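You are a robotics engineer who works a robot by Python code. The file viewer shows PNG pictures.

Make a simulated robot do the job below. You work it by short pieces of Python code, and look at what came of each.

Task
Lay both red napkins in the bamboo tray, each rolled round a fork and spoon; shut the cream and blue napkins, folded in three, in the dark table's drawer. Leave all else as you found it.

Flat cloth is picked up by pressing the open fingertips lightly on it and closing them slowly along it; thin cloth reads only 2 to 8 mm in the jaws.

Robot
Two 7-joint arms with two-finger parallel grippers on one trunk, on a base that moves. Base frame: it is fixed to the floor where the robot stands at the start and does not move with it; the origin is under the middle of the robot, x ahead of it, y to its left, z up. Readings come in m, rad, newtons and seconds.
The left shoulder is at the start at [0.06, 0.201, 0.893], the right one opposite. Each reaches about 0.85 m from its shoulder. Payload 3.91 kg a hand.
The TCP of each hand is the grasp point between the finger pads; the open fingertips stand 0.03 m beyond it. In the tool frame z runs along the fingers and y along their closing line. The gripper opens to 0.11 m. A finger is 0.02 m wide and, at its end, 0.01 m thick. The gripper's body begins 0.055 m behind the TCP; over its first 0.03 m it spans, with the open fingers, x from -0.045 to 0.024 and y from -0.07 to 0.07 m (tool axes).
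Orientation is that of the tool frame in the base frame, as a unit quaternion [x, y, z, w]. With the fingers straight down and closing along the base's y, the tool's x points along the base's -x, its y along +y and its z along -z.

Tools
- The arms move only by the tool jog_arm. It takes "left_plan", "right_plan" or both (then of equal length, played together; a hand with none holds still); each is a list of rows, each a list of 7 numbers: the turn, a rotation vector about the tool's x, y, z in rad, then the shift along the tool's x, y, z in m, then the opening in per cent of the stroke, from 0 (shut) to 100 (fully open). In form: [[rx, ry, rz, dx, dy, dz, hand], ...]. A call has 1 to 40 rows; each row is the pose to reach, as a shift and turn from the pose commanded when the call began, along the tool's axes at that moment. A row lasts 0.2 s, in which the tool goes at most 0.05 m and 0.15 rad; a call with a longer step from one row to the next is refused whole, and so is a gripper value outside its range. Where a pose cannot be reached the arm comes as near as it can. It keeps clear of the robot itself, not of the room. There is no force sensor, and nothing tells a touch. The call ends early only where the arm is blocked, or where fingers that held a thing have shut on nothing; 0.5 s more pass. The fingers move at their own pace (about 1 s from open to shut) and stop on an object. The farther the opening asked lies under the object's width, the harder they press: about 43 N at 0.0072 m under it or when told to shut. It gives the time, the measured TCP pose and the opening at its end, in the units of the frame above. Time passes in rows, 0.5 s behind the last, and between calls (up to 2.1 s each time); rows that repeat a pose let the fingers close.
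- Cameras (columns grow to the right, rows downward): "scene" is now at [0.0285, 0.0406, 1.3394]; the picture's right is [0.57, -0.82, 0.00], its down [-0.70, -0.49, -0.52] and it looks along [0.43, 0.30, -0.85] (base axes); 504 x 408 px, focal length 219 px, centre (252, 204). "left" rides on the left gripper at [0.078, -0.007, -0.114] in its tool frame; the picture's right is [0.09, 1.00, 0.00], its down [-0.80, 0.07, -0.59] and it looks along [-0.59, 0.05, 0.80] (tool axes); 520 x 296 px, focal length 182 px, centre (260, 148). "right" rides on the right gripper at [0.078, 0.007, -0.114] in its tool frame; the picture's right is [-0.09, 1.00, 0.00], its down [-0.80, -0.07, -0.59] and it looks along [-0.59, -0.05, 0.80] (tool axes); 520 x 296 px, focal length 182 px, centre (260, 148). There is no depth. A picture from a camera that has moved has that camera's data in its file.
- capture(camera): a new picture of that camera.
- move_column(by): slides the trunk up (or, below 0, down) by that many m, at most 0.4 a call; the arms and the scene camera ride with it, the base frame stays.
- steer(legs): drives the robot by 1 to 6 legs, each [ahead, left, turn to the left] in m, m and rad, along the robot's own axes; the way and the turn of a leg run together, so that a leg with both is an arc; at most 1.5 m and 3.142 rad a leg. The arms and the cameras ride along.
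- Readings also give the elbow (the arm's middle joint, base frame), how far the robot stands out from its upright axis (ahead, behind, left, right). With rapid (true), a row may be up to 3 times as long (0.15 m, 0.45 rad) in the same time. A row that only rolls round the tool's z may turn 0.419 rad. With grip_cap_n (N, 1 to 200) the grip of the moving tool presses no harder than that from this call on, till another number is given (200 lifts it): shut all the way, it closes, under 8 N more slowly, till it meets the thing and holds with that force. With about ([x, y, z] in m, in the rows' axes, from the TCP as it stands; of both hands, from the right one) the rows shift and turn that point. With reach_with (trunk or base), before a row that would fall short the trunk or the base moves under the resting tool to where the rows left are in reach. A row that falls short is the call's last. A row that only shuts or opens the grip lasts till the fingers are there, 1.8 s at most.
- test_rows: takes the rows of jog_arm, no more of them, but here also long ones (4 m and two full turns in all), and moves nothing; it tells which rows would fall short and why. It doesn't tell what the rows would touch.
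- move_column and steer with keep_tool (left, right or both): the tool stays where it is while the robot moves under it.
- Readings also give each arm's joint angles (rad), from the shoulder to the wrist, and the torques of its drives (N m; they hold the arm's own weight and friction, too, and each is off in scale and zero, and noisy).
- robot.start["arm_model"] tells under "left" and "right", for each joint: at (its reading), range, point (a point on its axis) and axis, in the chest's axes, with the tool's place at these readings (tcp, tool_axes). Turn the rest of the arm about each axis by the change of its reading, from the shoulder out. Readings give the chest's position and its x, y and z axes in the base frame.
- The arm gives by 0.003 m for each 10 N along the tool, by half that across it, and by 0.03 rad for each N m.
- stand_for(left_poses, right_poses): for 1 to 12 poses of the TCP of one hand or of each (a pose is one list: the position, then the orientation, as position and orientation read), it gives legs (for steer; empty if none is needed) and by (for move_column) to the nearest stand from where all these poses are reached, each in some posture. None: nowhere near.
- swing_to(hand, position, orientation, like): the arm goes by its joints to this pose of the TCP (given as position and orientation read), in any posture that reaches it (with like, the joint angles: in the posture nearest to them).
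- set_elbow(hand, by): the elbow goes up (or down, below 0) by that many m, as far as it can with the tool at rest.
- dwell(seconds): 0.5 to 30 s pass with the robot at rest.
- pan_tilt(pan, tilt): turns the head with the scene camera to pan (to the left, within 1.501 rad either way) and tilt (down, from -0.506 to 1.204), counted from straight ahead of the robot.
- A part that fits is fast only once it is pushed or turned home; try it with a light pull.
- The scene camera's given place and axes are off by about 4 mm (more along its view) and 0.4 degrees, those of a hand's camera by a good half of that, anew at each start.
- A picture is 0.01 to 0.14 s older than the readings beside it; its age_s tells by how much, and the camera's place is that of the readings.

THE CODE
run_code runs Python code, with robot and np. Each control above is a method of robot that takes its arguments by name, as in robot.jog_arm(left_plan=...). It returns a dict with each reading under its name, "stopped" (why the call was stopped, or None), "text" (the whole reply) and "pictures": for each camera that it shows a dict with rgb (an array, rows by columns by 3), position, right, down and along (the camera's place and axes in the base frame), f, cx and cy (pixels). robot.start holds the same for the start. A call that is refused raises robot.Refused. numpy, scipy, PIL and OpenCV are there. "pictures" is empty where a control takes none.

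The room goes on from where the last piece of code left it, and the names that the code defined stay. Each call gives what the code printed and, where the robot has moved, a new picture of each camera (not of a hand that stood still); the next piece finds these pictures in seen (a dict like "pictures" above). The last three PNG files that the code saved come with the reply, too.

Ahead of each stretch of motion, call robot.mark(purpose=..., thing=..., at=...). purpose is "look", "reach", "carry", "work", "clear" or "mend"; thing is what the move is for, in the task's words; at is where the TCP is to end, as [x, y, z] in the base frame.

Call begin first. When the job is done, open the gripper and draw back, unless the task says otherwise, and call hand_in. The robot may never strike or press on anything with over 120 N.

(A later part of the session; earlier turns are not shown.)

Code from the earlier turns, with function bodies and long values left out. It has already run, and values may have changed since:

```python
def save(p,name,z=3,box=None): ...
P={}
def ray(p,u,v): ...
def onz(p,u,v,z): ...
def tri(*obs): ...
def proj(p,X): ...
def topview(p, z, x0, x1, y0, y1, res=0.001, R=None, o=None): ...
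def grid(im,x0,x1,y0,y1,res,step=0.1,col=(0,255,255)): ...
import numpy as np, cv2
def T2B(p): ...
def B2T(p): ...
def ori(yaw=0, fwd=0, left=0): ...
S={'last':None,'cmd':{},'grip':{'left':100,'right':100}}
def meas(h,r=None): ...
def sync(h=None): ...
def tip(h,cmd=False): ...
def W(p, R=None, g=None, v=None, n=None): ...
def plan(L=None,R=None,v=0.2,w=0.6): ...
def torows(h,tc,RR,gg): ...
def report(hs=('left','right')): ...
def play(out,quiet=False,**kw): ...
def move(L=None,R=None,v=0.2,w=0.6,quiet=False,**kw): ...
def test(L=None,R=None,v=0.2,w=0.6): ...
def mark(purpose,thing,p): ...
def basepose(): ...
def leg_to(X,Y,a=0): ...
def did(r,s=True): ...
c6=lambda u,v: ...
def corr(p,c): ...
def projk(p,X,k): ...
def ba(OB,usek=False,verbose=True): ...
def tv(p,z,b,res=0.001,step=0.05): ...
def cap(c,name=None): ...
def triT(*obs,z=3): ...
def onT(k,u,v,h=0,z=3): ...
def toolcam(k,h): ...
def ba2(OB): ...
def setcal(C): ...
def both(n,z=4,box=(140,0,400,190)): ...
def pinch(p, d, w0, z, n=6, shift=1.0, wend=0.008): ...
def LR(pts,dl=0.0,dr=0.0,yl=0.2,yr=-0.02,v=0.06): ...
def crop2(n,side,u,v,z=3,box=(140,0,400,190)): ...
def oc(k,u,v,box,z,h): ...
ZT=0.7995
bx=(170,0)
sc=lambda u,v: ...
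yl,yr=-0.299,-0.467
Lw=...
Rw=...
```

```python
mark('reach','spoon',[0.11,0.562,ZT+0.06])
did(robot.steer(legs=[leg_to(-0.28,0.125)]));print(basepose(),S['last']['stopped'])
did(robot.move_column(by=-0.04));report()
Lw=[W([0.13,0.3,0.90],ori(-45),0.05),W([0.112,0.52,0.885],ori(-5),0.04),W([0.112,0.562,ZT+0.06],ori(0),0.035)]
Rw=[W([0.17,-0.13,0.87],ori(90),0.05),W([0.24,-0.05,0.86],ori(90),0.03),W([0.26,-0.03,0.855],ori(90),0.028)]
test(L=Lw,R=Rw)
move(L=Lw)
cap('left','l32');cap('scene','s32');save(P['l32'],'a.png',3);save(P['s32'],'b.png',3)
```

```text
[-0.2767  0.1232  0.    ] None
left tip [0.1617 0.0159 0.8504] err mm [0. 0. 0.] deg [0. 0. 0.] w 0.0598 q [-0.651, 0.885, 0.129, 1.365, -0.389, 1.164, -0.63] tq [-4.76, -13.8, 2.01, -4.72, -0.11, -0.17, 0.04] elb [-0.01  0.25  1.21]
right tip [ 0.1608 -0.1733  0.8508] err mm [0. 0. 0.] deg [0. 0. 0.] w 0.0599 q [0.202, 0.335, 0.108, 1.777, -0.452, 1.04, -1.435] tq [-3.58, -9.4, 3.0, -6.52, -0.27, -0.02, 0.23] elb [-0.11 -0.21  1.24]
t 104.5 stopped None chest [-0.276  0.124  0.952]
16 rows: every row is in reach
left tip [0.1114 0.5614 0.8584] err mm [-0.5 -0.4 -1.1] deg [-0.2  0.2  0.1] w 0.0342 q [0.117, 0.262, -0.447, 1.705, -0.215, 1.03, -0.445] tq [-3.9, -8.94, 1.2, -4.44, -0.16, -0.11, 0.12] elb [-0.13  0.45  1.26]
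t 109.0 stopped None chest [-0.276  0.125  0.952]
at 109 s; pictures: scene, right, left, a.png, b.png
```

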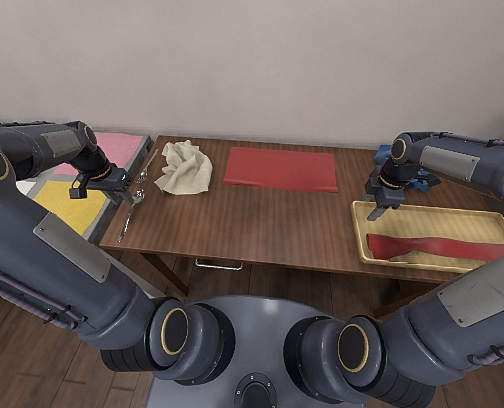

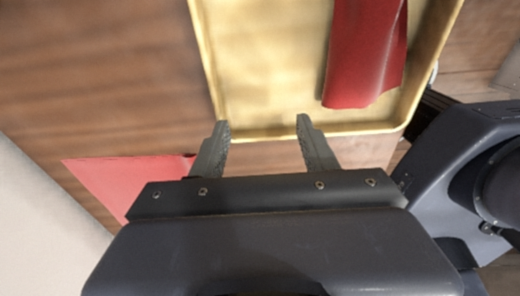

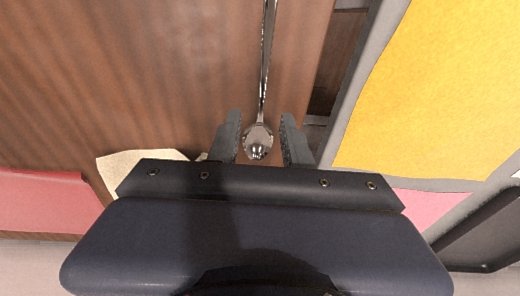

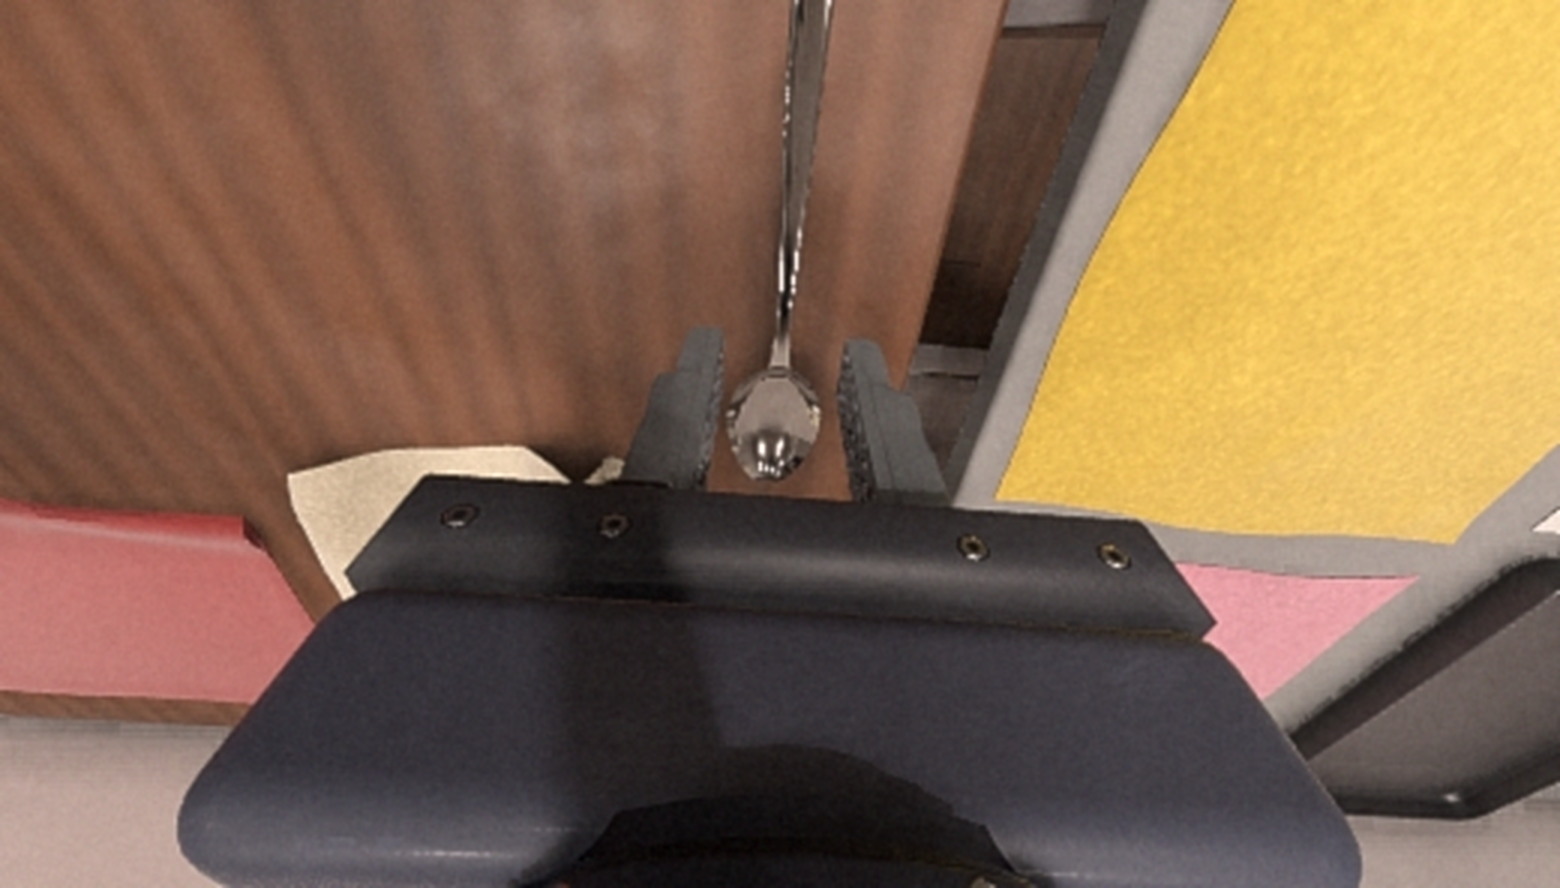

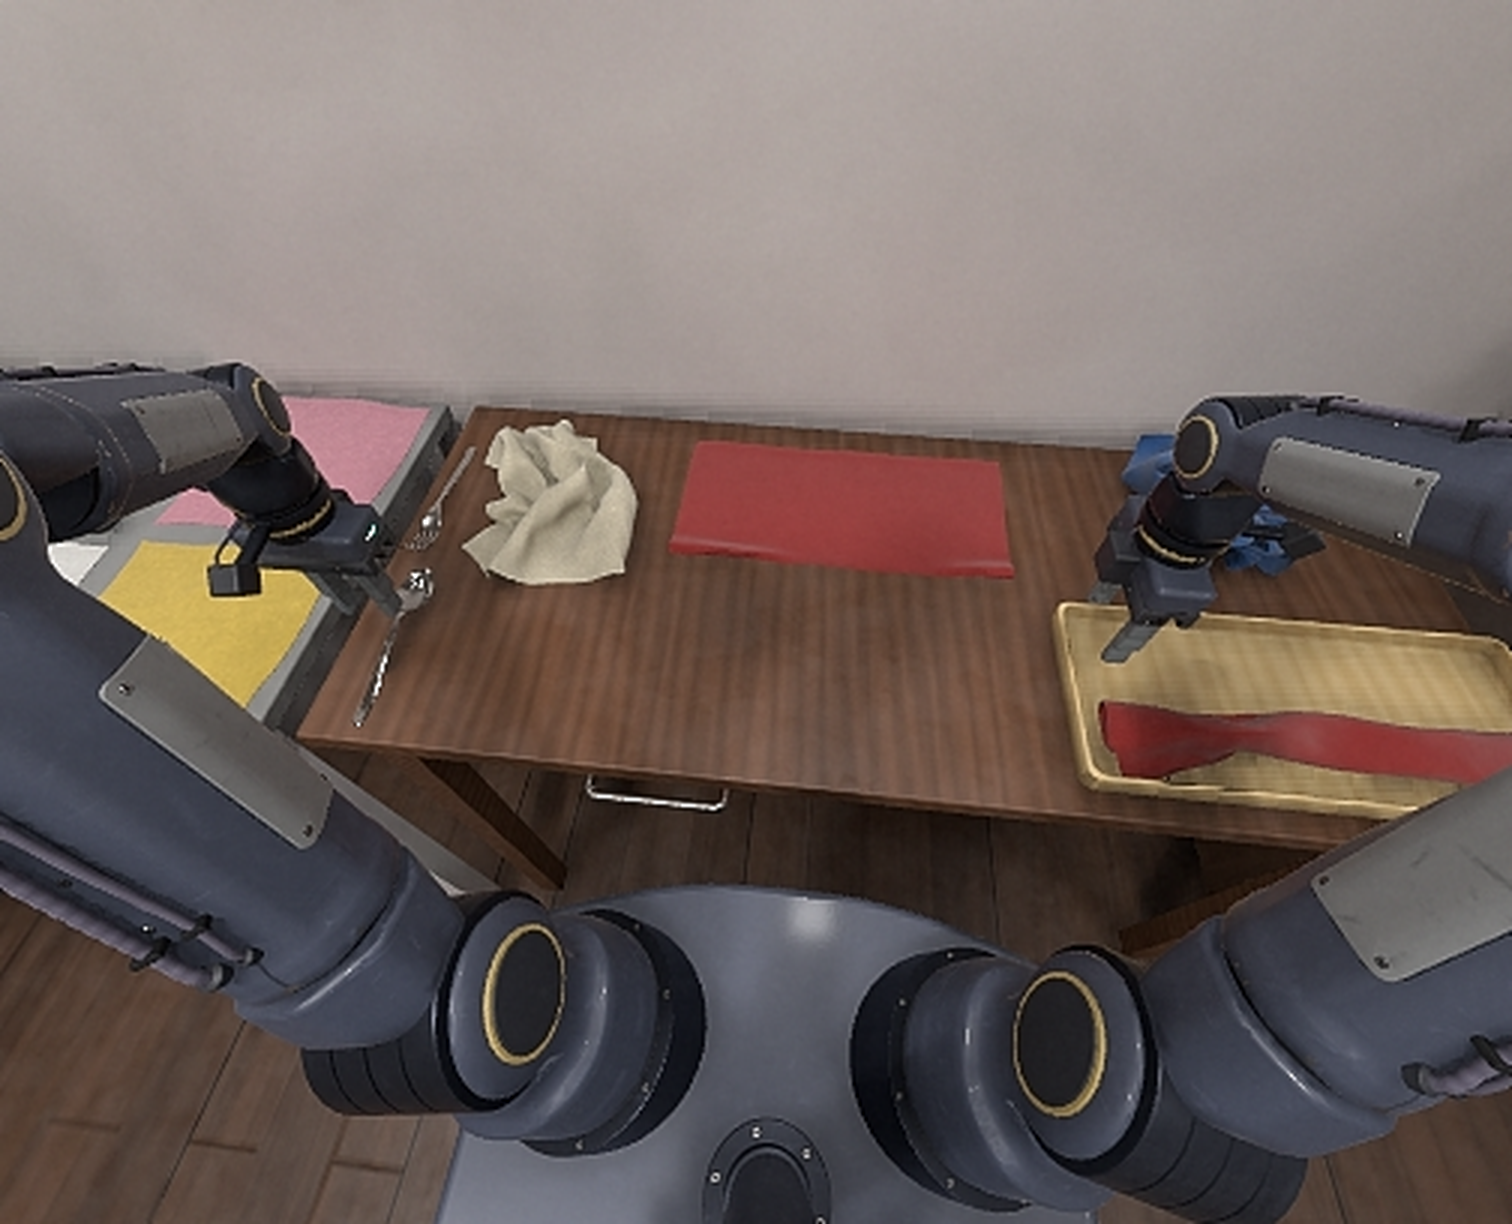

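```python
print('spoon',onT('l32',778,370,0.013),onT('l32',790,260,0.016),onT('l32',812,5,0.008),onT('l32',768,482,0.009))
print('fork2 end',onT('s32',473,447,0.003),triT(('s32',473,447),('s3',494,436)),'tips',triT(('r4',1345,508),('s32',415,547),('r5',1465,622)),'neck',triT(('r4',1258,603),('s32',437,508),('r5',1335,708)))
print('napkin',[onT('s32',u,v,0.003) for u,v in((670,552),(840,566),(1013,578),(698,442),(999,462))])
sync('left')
g=onT('l32',786,300,0.016);print(g)
mark('reach','spoon',[0.110,g[1],ZT+0.004])
move(L=[W([0.110,g[1],ZT+0.004],ori(0),0.024,v=0.1),W(None,g=0.0,n=1)])
cap('left','l33');save(P['l33'],'a.png',3)
```

```text
spoon [0.1394 0.562  0.8125] [0.095  0.5625 0.8155] [0.0264 0.5621 0.8075] [0.2011 0.5624 0.8085]
fork2 end [0.4129 0.5848 0.8025] (array([0.4419, 0.6049, 0.7757]), [0.0001, 0.0001]) tips (array([0.2223, 0.583 , 0.8171]), [0.0005, 0.0017, 0.0017]) neck (array([0.2972, 0.5812, 0.8106]), [0.0037, 0.0061, 0.003])
napkin [array([0.2561, 0.2897, 0.8025]), array([0.2537, 0.0895, 0.8025]), array([ 0.2546, -0.1077,  0.8025]), array([0.4507, 0.2853, 0.8025]), array([ 0.4485, -0.1136,  0.8025])]
[0.1093 0.5624 0.8155]
left tip [0.1101 0.5623 0.8028] err mm [ 0.  -0.2 -0.7] deg [ 0.2 -0.   0.1] w 0.0056 q [0.175, 0.356, -0.445, 1.775, -0.188, 0.853, -0.469] tq [-3.67, -9.62, 0.84, -4.05, -0.05, -0.14, 0.07] elb [-0.1   0.45  1.24]
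t 110.5 stopped None chest [-0.276  0.125  0.952]
at 111 s; pictures: scene, left, a.png
```

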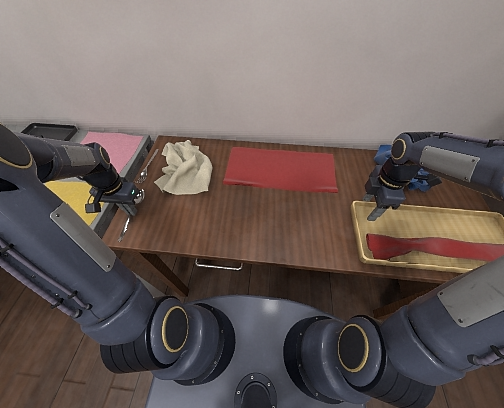

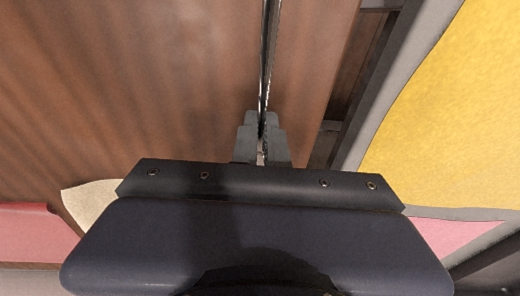

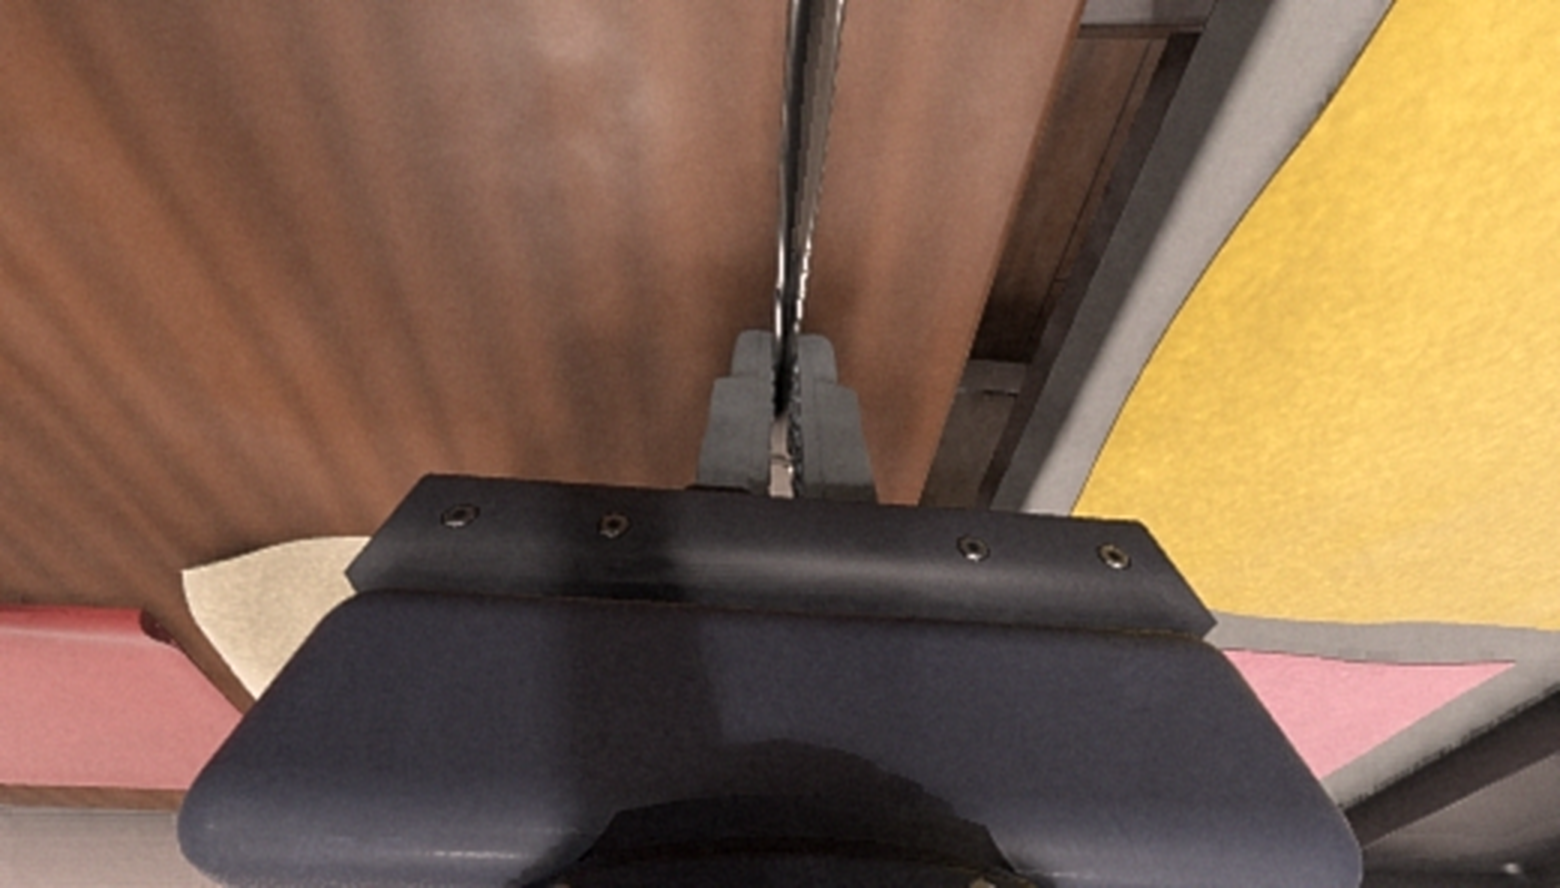

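```python
Lw=[W([0.108,0.55,ZT+0.045],ori(-3),v=0.12),W([0.135,0.35,ZT+0.08],ori(-50)),W([0.315,0.05,ZT+0.045],ori(-94)),W([0.328,0.029,ZT+0.0062],ori(-95.7),v=0.08)]
t=test(L=Lw)
if t.get('every row is in reach'):
    mark('carry','spoon',[0.328,0.029,ZT+0.006])
    move(L=Lw)
    cap('left','l34');cap('scene','s34');save(P['s34'],'a.png',6,(200,110,400,240))
```

```text
21 rows: every row is in reach
at 111 s; pictures: scene
```

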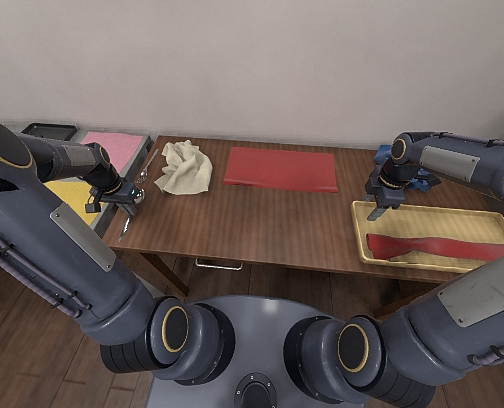

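```python
def ok(**k): return 'every row is in reach' in test(**k)['text']
mark('carry','spoon',[0.328,0.029,ZT+0.006])
move(L=Lw)
cap('left','l34');cap('scene','s34');save(P['l34'],'a.png',3)
```

```text
left tip [0.3274 0.0289 0.8048] err mm [-0.6 -0.2 -0.9] deg [ 0.2 -0.  -0.2] w 0.0056 q [-0.496, 1.332, 0.084, 0.562, -0.389, 1.442, -1.063] tq [-7.13, -20.01, 1.34, -5.05, -0.05, -0.17, 0.06] elb [0.07 0.21 1.08]
t 115.7 stopped None chest [-0.275  0.123  0.952]
at 116 s; pictures: scene, left, a.png
```

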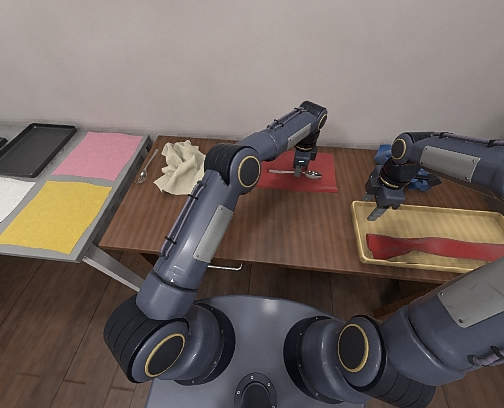

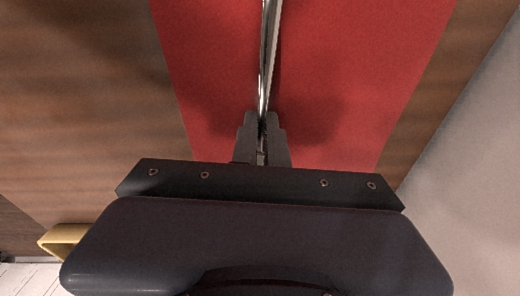

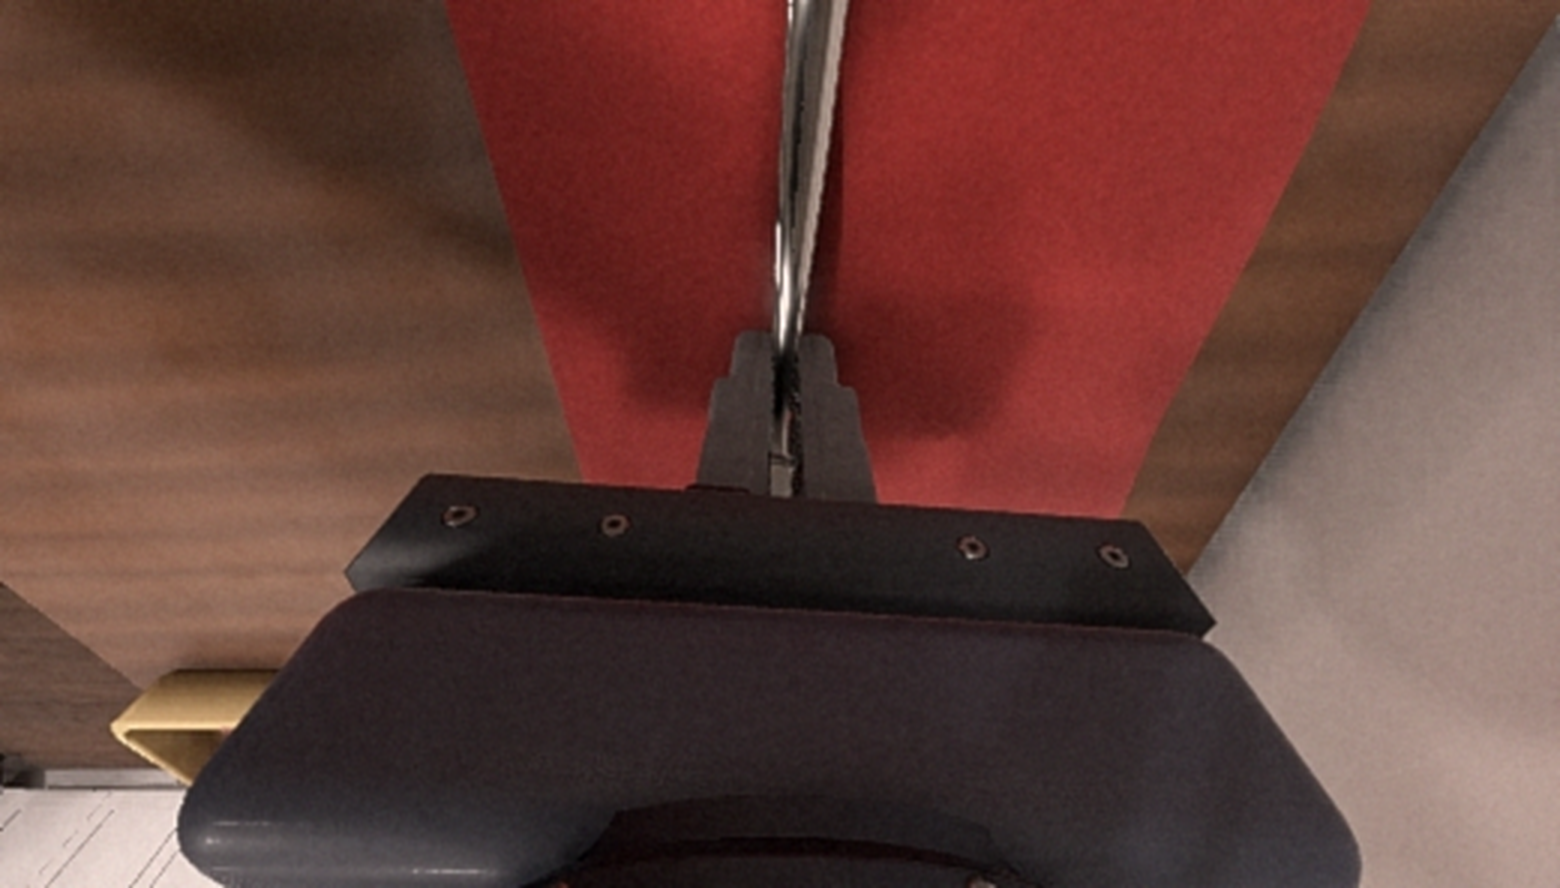

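```python
Lw=[W([0.326,0.033,ZT+0.045],None,0.026,v=0.12),W([0.31,0.25,ZT+0.11],ori(-125),0.03),W([0.31,0.54,ZT+0.11],ori(-170)),W([0.31,0.583,ZT+0.06],ori(-179.9),0.03)]
test(L=Lw+[W([0.31,0.583,ZT+0.005])])
Lw2=[W([0.326,0.033,ZT+0.045],None,0.026,v=0.12),W([0.31,0.25,ZT+0.11],ori(-55),0.03),W([0.31,0.54,ZT+0.11],ori(-8)),W([0.31,0.583,ZT+0.06],ori(0),0.03)]
test(L=Lw2+[W([0.31,0.583,ZT+0.005])])
print('cream top',triT(('s32',585,467),('s3',598,450),('s1',180,628)))
```

```text
20 rows: left hand would fall short: row 17, 18, 19, 20 (row 17: joint 7 at its end (1 is at the shoulder); short by 0.018 m and 0.052 rad; another posture of the arm reaches the last pose; with reach_with the robot looks for a place from which the rows are in reach)
21 rows: every row is in reach
cream top (array([0.3934, 0.4303, 0.8007]), [0.0038, 0.0033, 0.0053])
at 116 s; pictures: scene
```

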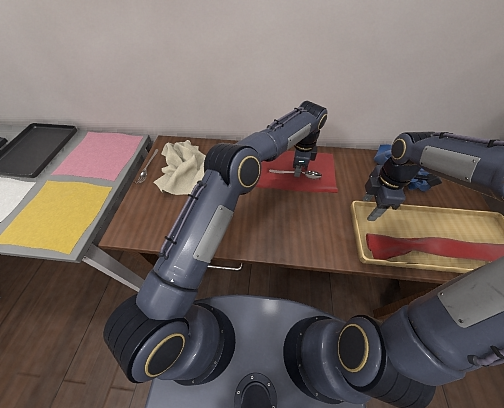

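```python
mark('clear','spoon',[0.326,0.033,ZT+0.045])
move(L=[W(None,g=0.022,n=1)],quiet=True)
mark('reach','fork',[0.31,0.583,ZT+0.06])
move(L=Lw2)
cap('left','l35');cap('scene','s35');save(P['l35'],'a.png',3);save(P['s35'],'b.png',7,(200,120,400,220))
```

```text
left tip [0.3114 0.5826 0.8598] err mm [ 1.3 -0.3  0.3] deg [-0.  -0.2 -0.3] w 0.0295 q [0.251, 0.831, -0.253, 0.771, -0.134, 1.408, -0.405] tq [-6.83, -17.84, 0.47, -5.37, -0.13, -0.18, 0.1] elb [0.02 0.46 1.14]
t 121.4 stopped None chest [-0.275  0.125  0.952]
at 121 s; pictures: scene, left, a.png, b.png
```

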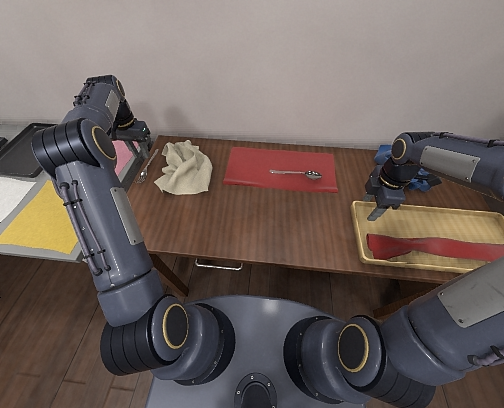

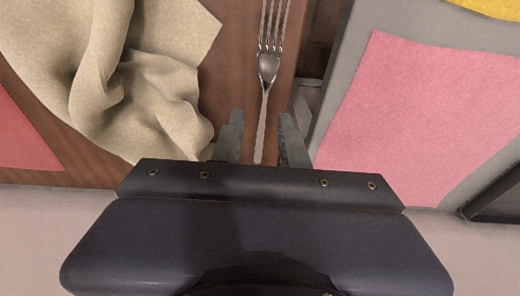

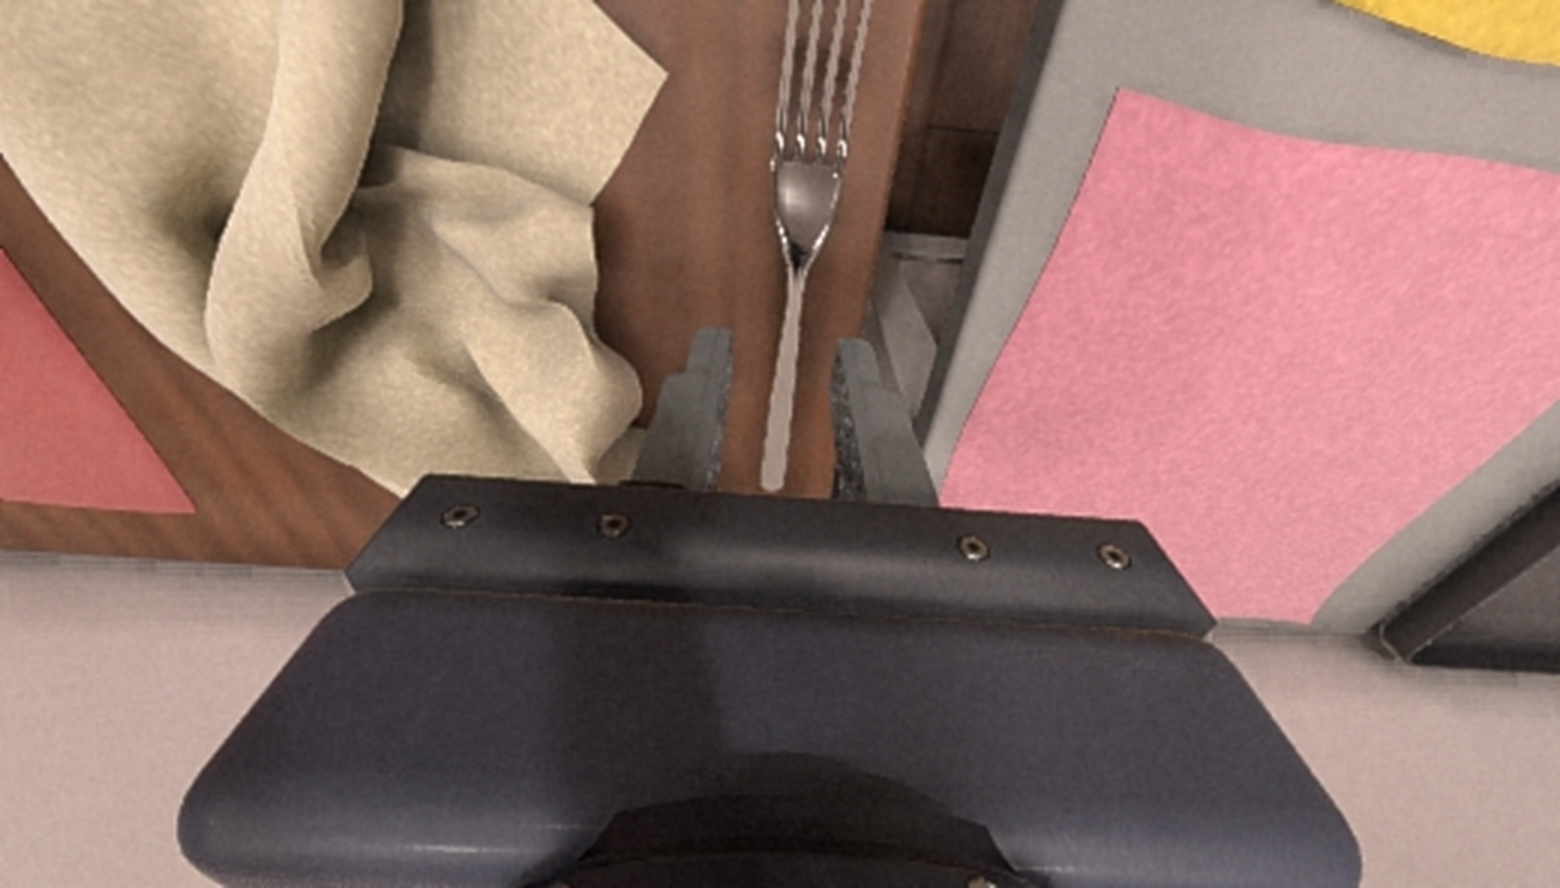

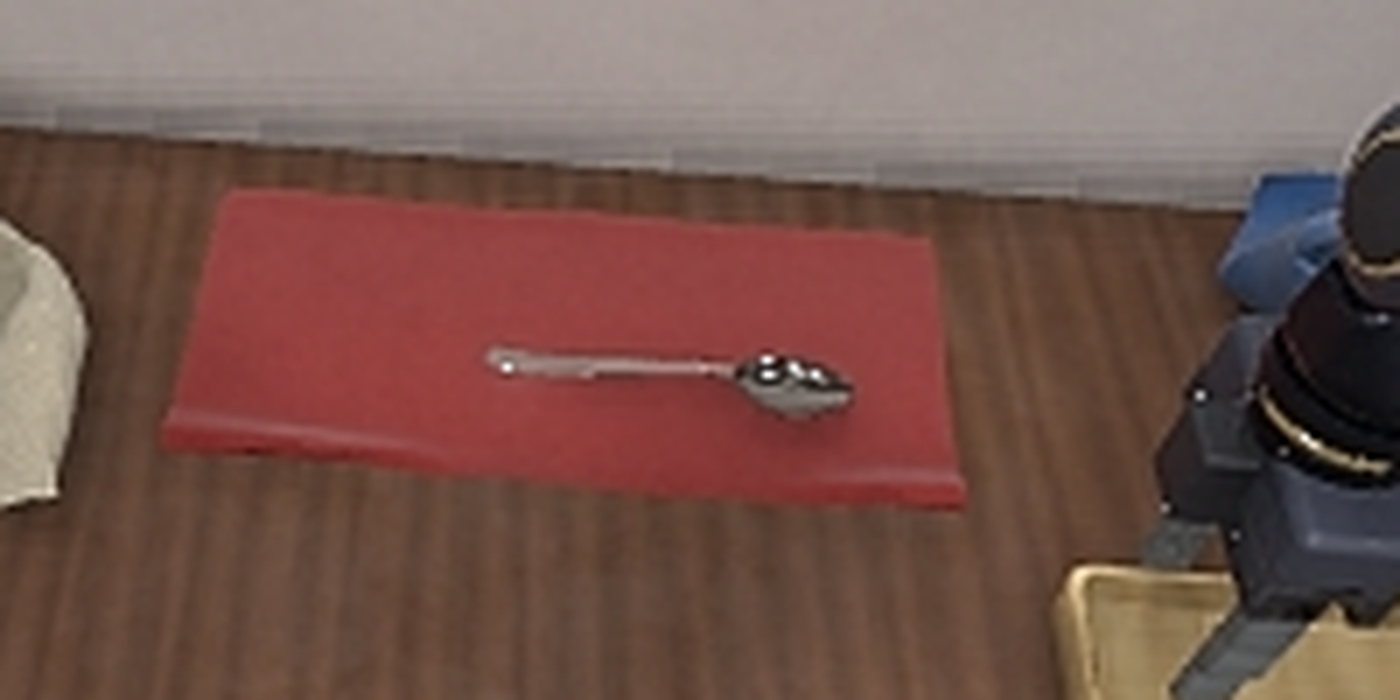

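```python
n=onT('l35',796,285,0.016);e=onT('l35',772,490,0.003);print(n,e,onT('l35',808,162,0.004),onT('l35',829,3,0.016))
print('spoon',onT('s35',200+487/7,120+358/7,0.005,1),onT('s35',200+853/7,120+397/7,0.011,1))
sync('left')
gx=e[0]-0.101
mark('reach','fork',[gx,n[1],ZT+0.004])
move(L=[W([gx,n[1],ZT+0.004],ori(0),0.022,v=0.1),W(None,g=0.0,n=1)])
cap('left','l36');save(P['l36'],'a.png',3)
Lw=[W([gx-0.003,n[1]-0.003,ZT+0.05],ori(2),v=0.12),W([0.3,0.5,ZT+0.115],ori(20)),W([0.31,0.27,ZT+0.1],ori(70)),W([0.317,0.16,ZT+0.04],ori(87.4)),W([0.3172,0.152,ZT+0.0065],ori(87.4),v=0.08)]
print(ok(L=Lw))
```

```text
[0.3042 0.5869 0.8155] [0.4132 0.5858 0.8025] [0.2668 0.5875 0.8035] [0.2261 0.5883 0.8155]
spoon [0.3313 0.1301 0.8045] [ 0.3159 -0.057   0.8105]
left tip [0.3111 0.5877 0.8037] err mm [-1.1  0.9  0.2] deg [-0.1  0.   0.1] w 0.0059 q [0.288, 0.887, -0.25, 0.834, -0.127, 1.286, -0.403] tq [-6.62, -17.78, 0.58, -5.42, -0.06, -0.03, 0.05] elb [0.03 0.47 1.13]
t 122.9 stopped None chest [-0.275  0.125  0.952]
20 rows: every row is in reach
True
at 123 s; pictures: scene, left, a.png
```

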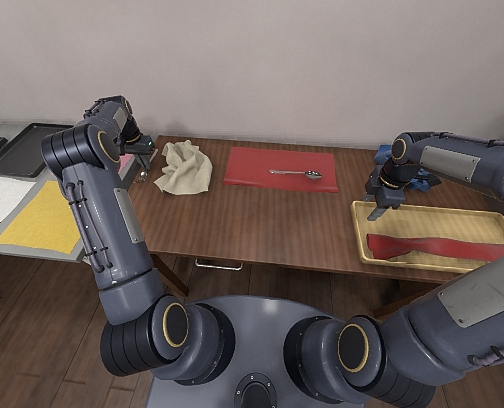

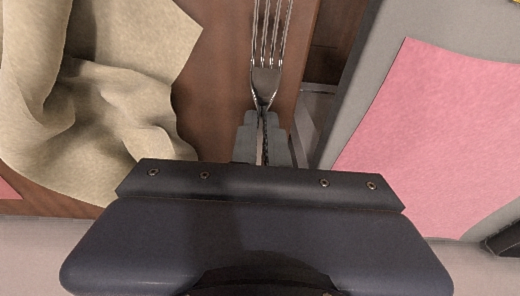

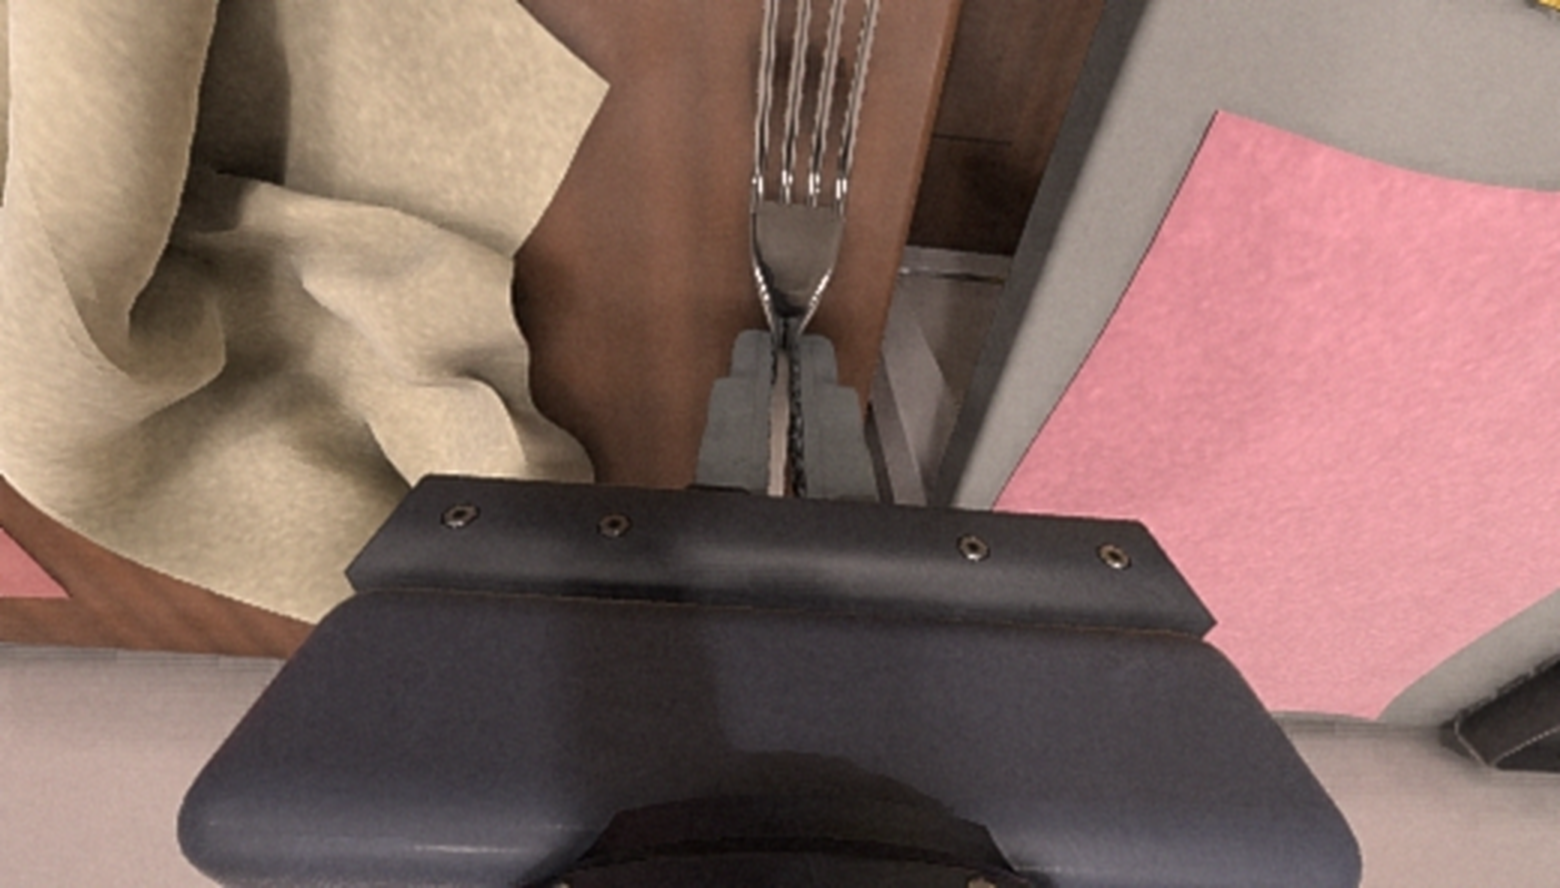

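```python
mark('carry','fork',[0.3172,0.152,ZT+0.0065])
move(L=Lw[:3]+[W([0.3165,0.153,ZT+0.03],ori(87.4))])
cap('left','l37');save(P['l37'],'a.png',3)
```

```text
left tip [0.3171 0.1541 0.8281] err mm [ 0.7  1.1 -1.4] deg [ 0.1  0.2 -0. ] w 0.0059 q [-0.583, 1.061, -0.504, 0.997, 0.106, 1.251, 1.782] tq [-7.59, -17.26, -0.51, -5.84, -0.04, -0.01, 0.11] elb [0.03 0.23 1.16]
t 127.6 stopped None chest [-0.275  0.124  0.952]
at 128 s; pictures: scene, left, a.png
```

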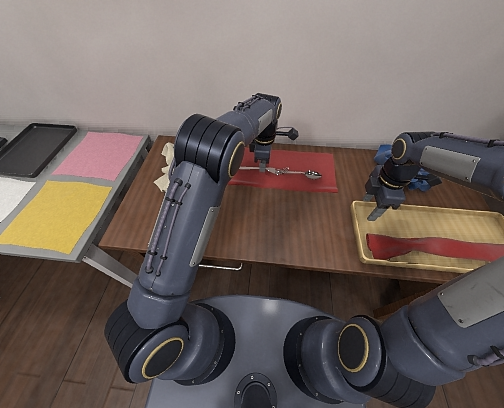

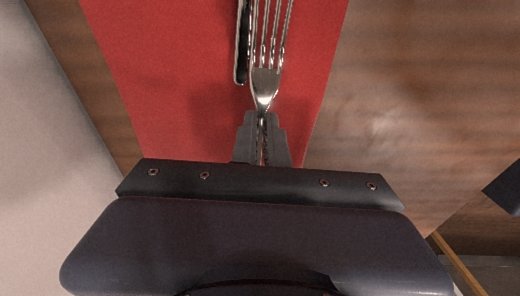

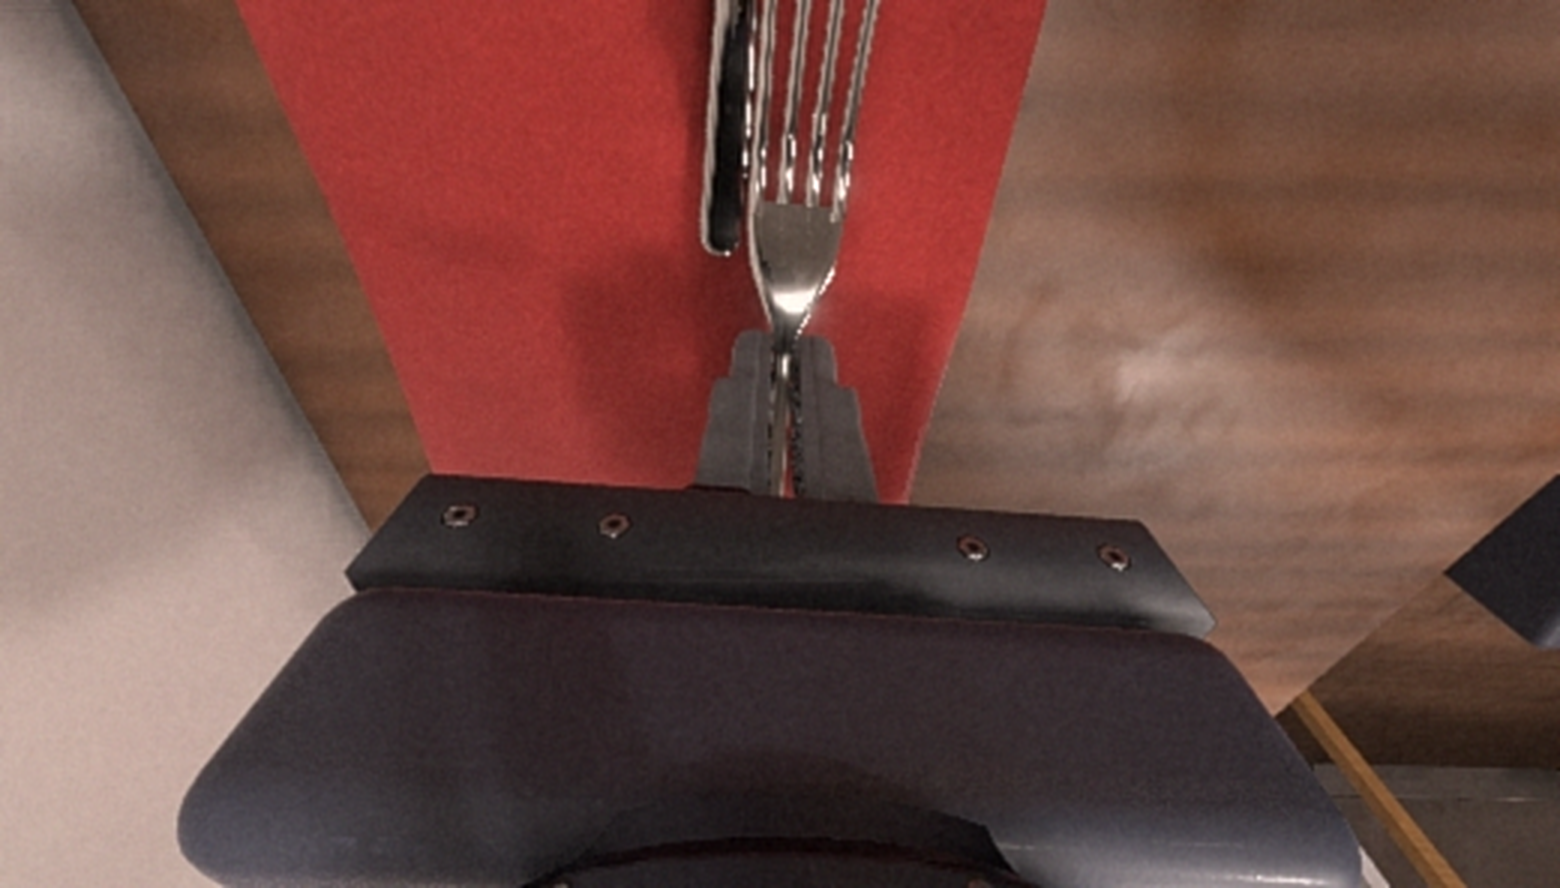

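```python
sync()
move(L=[W([0.317,0.153,ZT+0.0062],v=0.06),W(None,g=0.02,n=1)],quiet=True)
mark('reach','red napkin',[0.267,0.215,ZT+0.035])
Lw=[W([0.316,0.155,ZT+0.04],v=0.12),W([0.29,0.19,ZT+0.045],ori(89),0.024),W([0.267,0.215,ZT+0.035],ori(90),0.026)]
Rw=[W([0.19,-0.14,0.858],ori(90),0.05),W([0.24,-0.07,0.853],ori(90),0.03),W([0.261,-0.04,ZT+0.035],ori(90),0.026)]
move(L=Lw,R=Rw)
both('38',4,(170,0,350,180));save(P['s38'],'b.png',7,(200,120,400,220))
```

```text
left tip [0.2666 0.215  0.8348] err mm [-0.3 -0.   0.3] deg [0.1 0.2 0.3] w 0.0268 q [-0.616, 0.853, -0.553, 1.344, 0.072, 1.105, 1.754] tq [-5.99, -13.02, -0.38, -5.22, -0.04, -0.08, 0.07] elb [-0.01  0.26  1.21]
right tip [ 0.2605 -0.0406  0.8349] err mm [-0.5 -0.6  0.4] deg [-0.1  0.1  0.2] w 0.0259 q [-0.059, 0.693, 0.15, 1.428, -0.489, 1.143, -1.162] tq [-5.04, -13.38, 3.57, -6.16, -0.09, 0.02, 0.13] elb [-0.   -0.15  1.2 ]
t 131.1 stopped None chest [-0.275  0.124  0.952]
at 131 s; pictures: scene, right, left, a.png, b.png
```

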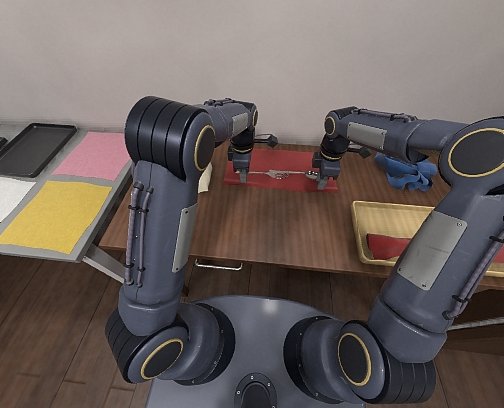

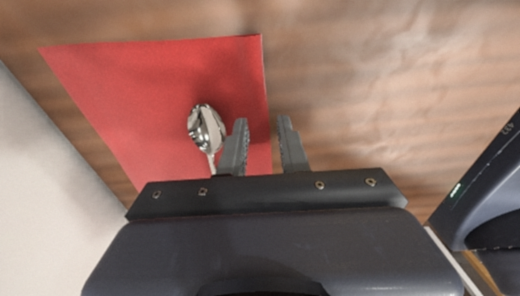

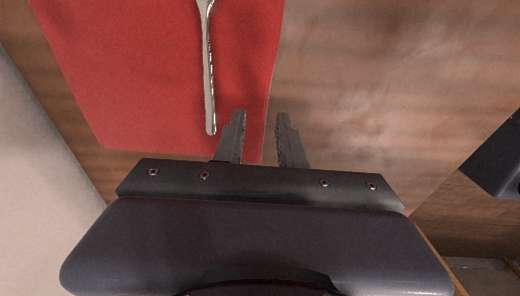

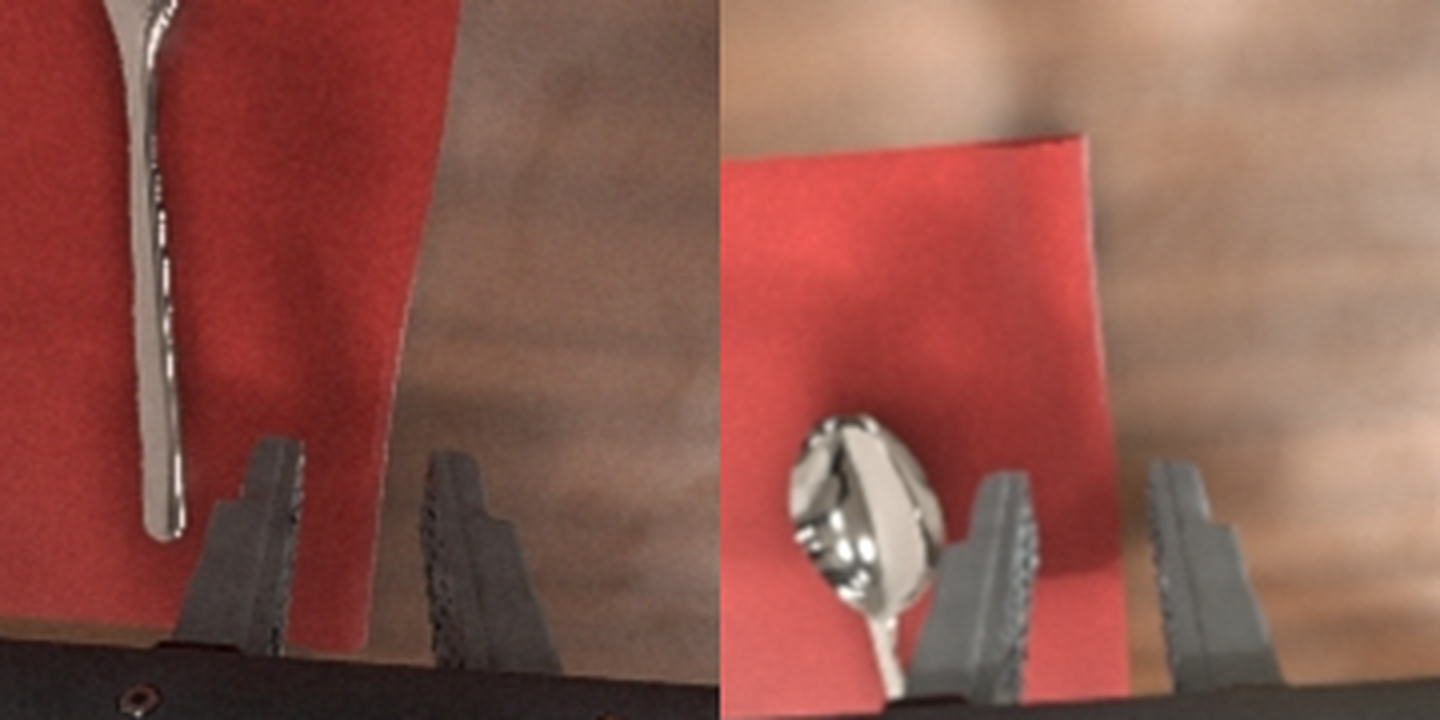

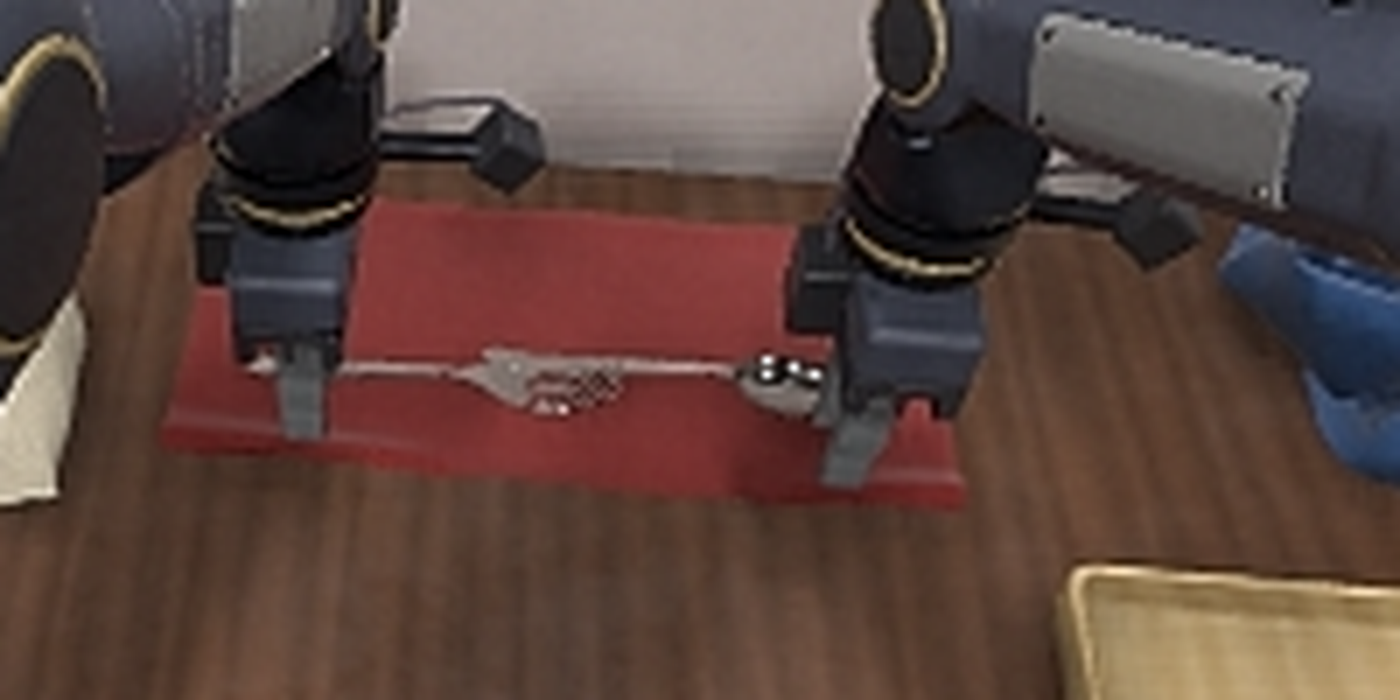

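```python
eL=[oc('l38',u,v,bx,4,0.005) for u,v in((460,5),(410,300),(385,460),(366,640))];eR=[oc('r38',u-720,v,bx,4,0.005) for u,v in((1088,135),(1100,340),(1118,500),(1130,690))]
print(eL,eR,'fork end',oc('l38',163,540,bx,4,0.005),'bowl',oc('r38',790-720,480,bx,4,0.012),oc('r38',942-720,530,bx,4,0.012))
xl=np.interp(0.215,[e[1] for e in eL],[e[0] for e in eL])+0.0105;xr=np.interp(-0.04,[e[1] for e in eR],[e[0] for e in eR])+0.0105;print(xl,xr)
sync();zc=0.7996
mark('work','red napkin',[xl+0.009,0.215,zc])
move(L=[W([xl,0.215,0.815],v=0.08),W([xl,0.215,zc],v=0.04)]+pinch([xl,0.215,0],[1,0,0],0.0265,zc,5),R=[W([xr,-0.04,0.815],v=0.08),W([xr,-0.04,zc],v=0.04)]+pinch([xr,-0.04,0],[1,0,0],0.026,zc,5))
both('39',4,(170,0,350,180));save(P['s39'],'b.png',7,(200,120,400,220))
```

```text
[array([0.2564, 0.1294, 0.8045]), array([0.2589, 0.1829, 0.8045]), array([0.2602, 0.2237, 0.8045]), array([0.2594, 0.2861, 0.8045])] [array([ 0.255 , -0.1087,  0.8045]), array([ 0.2554, -0.0675,  0.8045]), array([ 0.2534, -0.0242,  0.8045]), array([0.2533, 0.047 , 0.8045])] fork end [0.3204 0.2541 0.8045] bowl [ 0.3367 -0.0411  0.8115] [ 0.301  -0.023   0.8115]
0.2704227941176471 0.264629792147806
left tip [0.2796 0.2143 0.8012] err mm [-0.3 -0.6  1.6] deg [-0.1 -0.4 -0.2] w 0.0074 q [-0.569, 0.927, -0.534, 1.318, 0.091, 1.045, 1.738] tq [-5.16, -12.5, -0.76, -4.07, -0.19, -0.35, 0.06] elb [0.01 0.26 1.19]
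right tip [ 0.2741 -0.0405  0.8012] err mm [ 0.3 -0.6  1.6] deg [ 0.2 -0.3  0.2] w 0.0022 q [-0.042, 0.771, 0.138, 1.401, -0.504, 1.079, -1.168] tq [-4.74, -12.18, 2.99, -5.37, -0.29, 0.0, 0.17] elb [ 0.02 -0.15  1.18]
t 138.5 stopped None chest [-0.276  0.124  0.952]
at 139 s; pictures: scene, right, left, a.png, b.png
```

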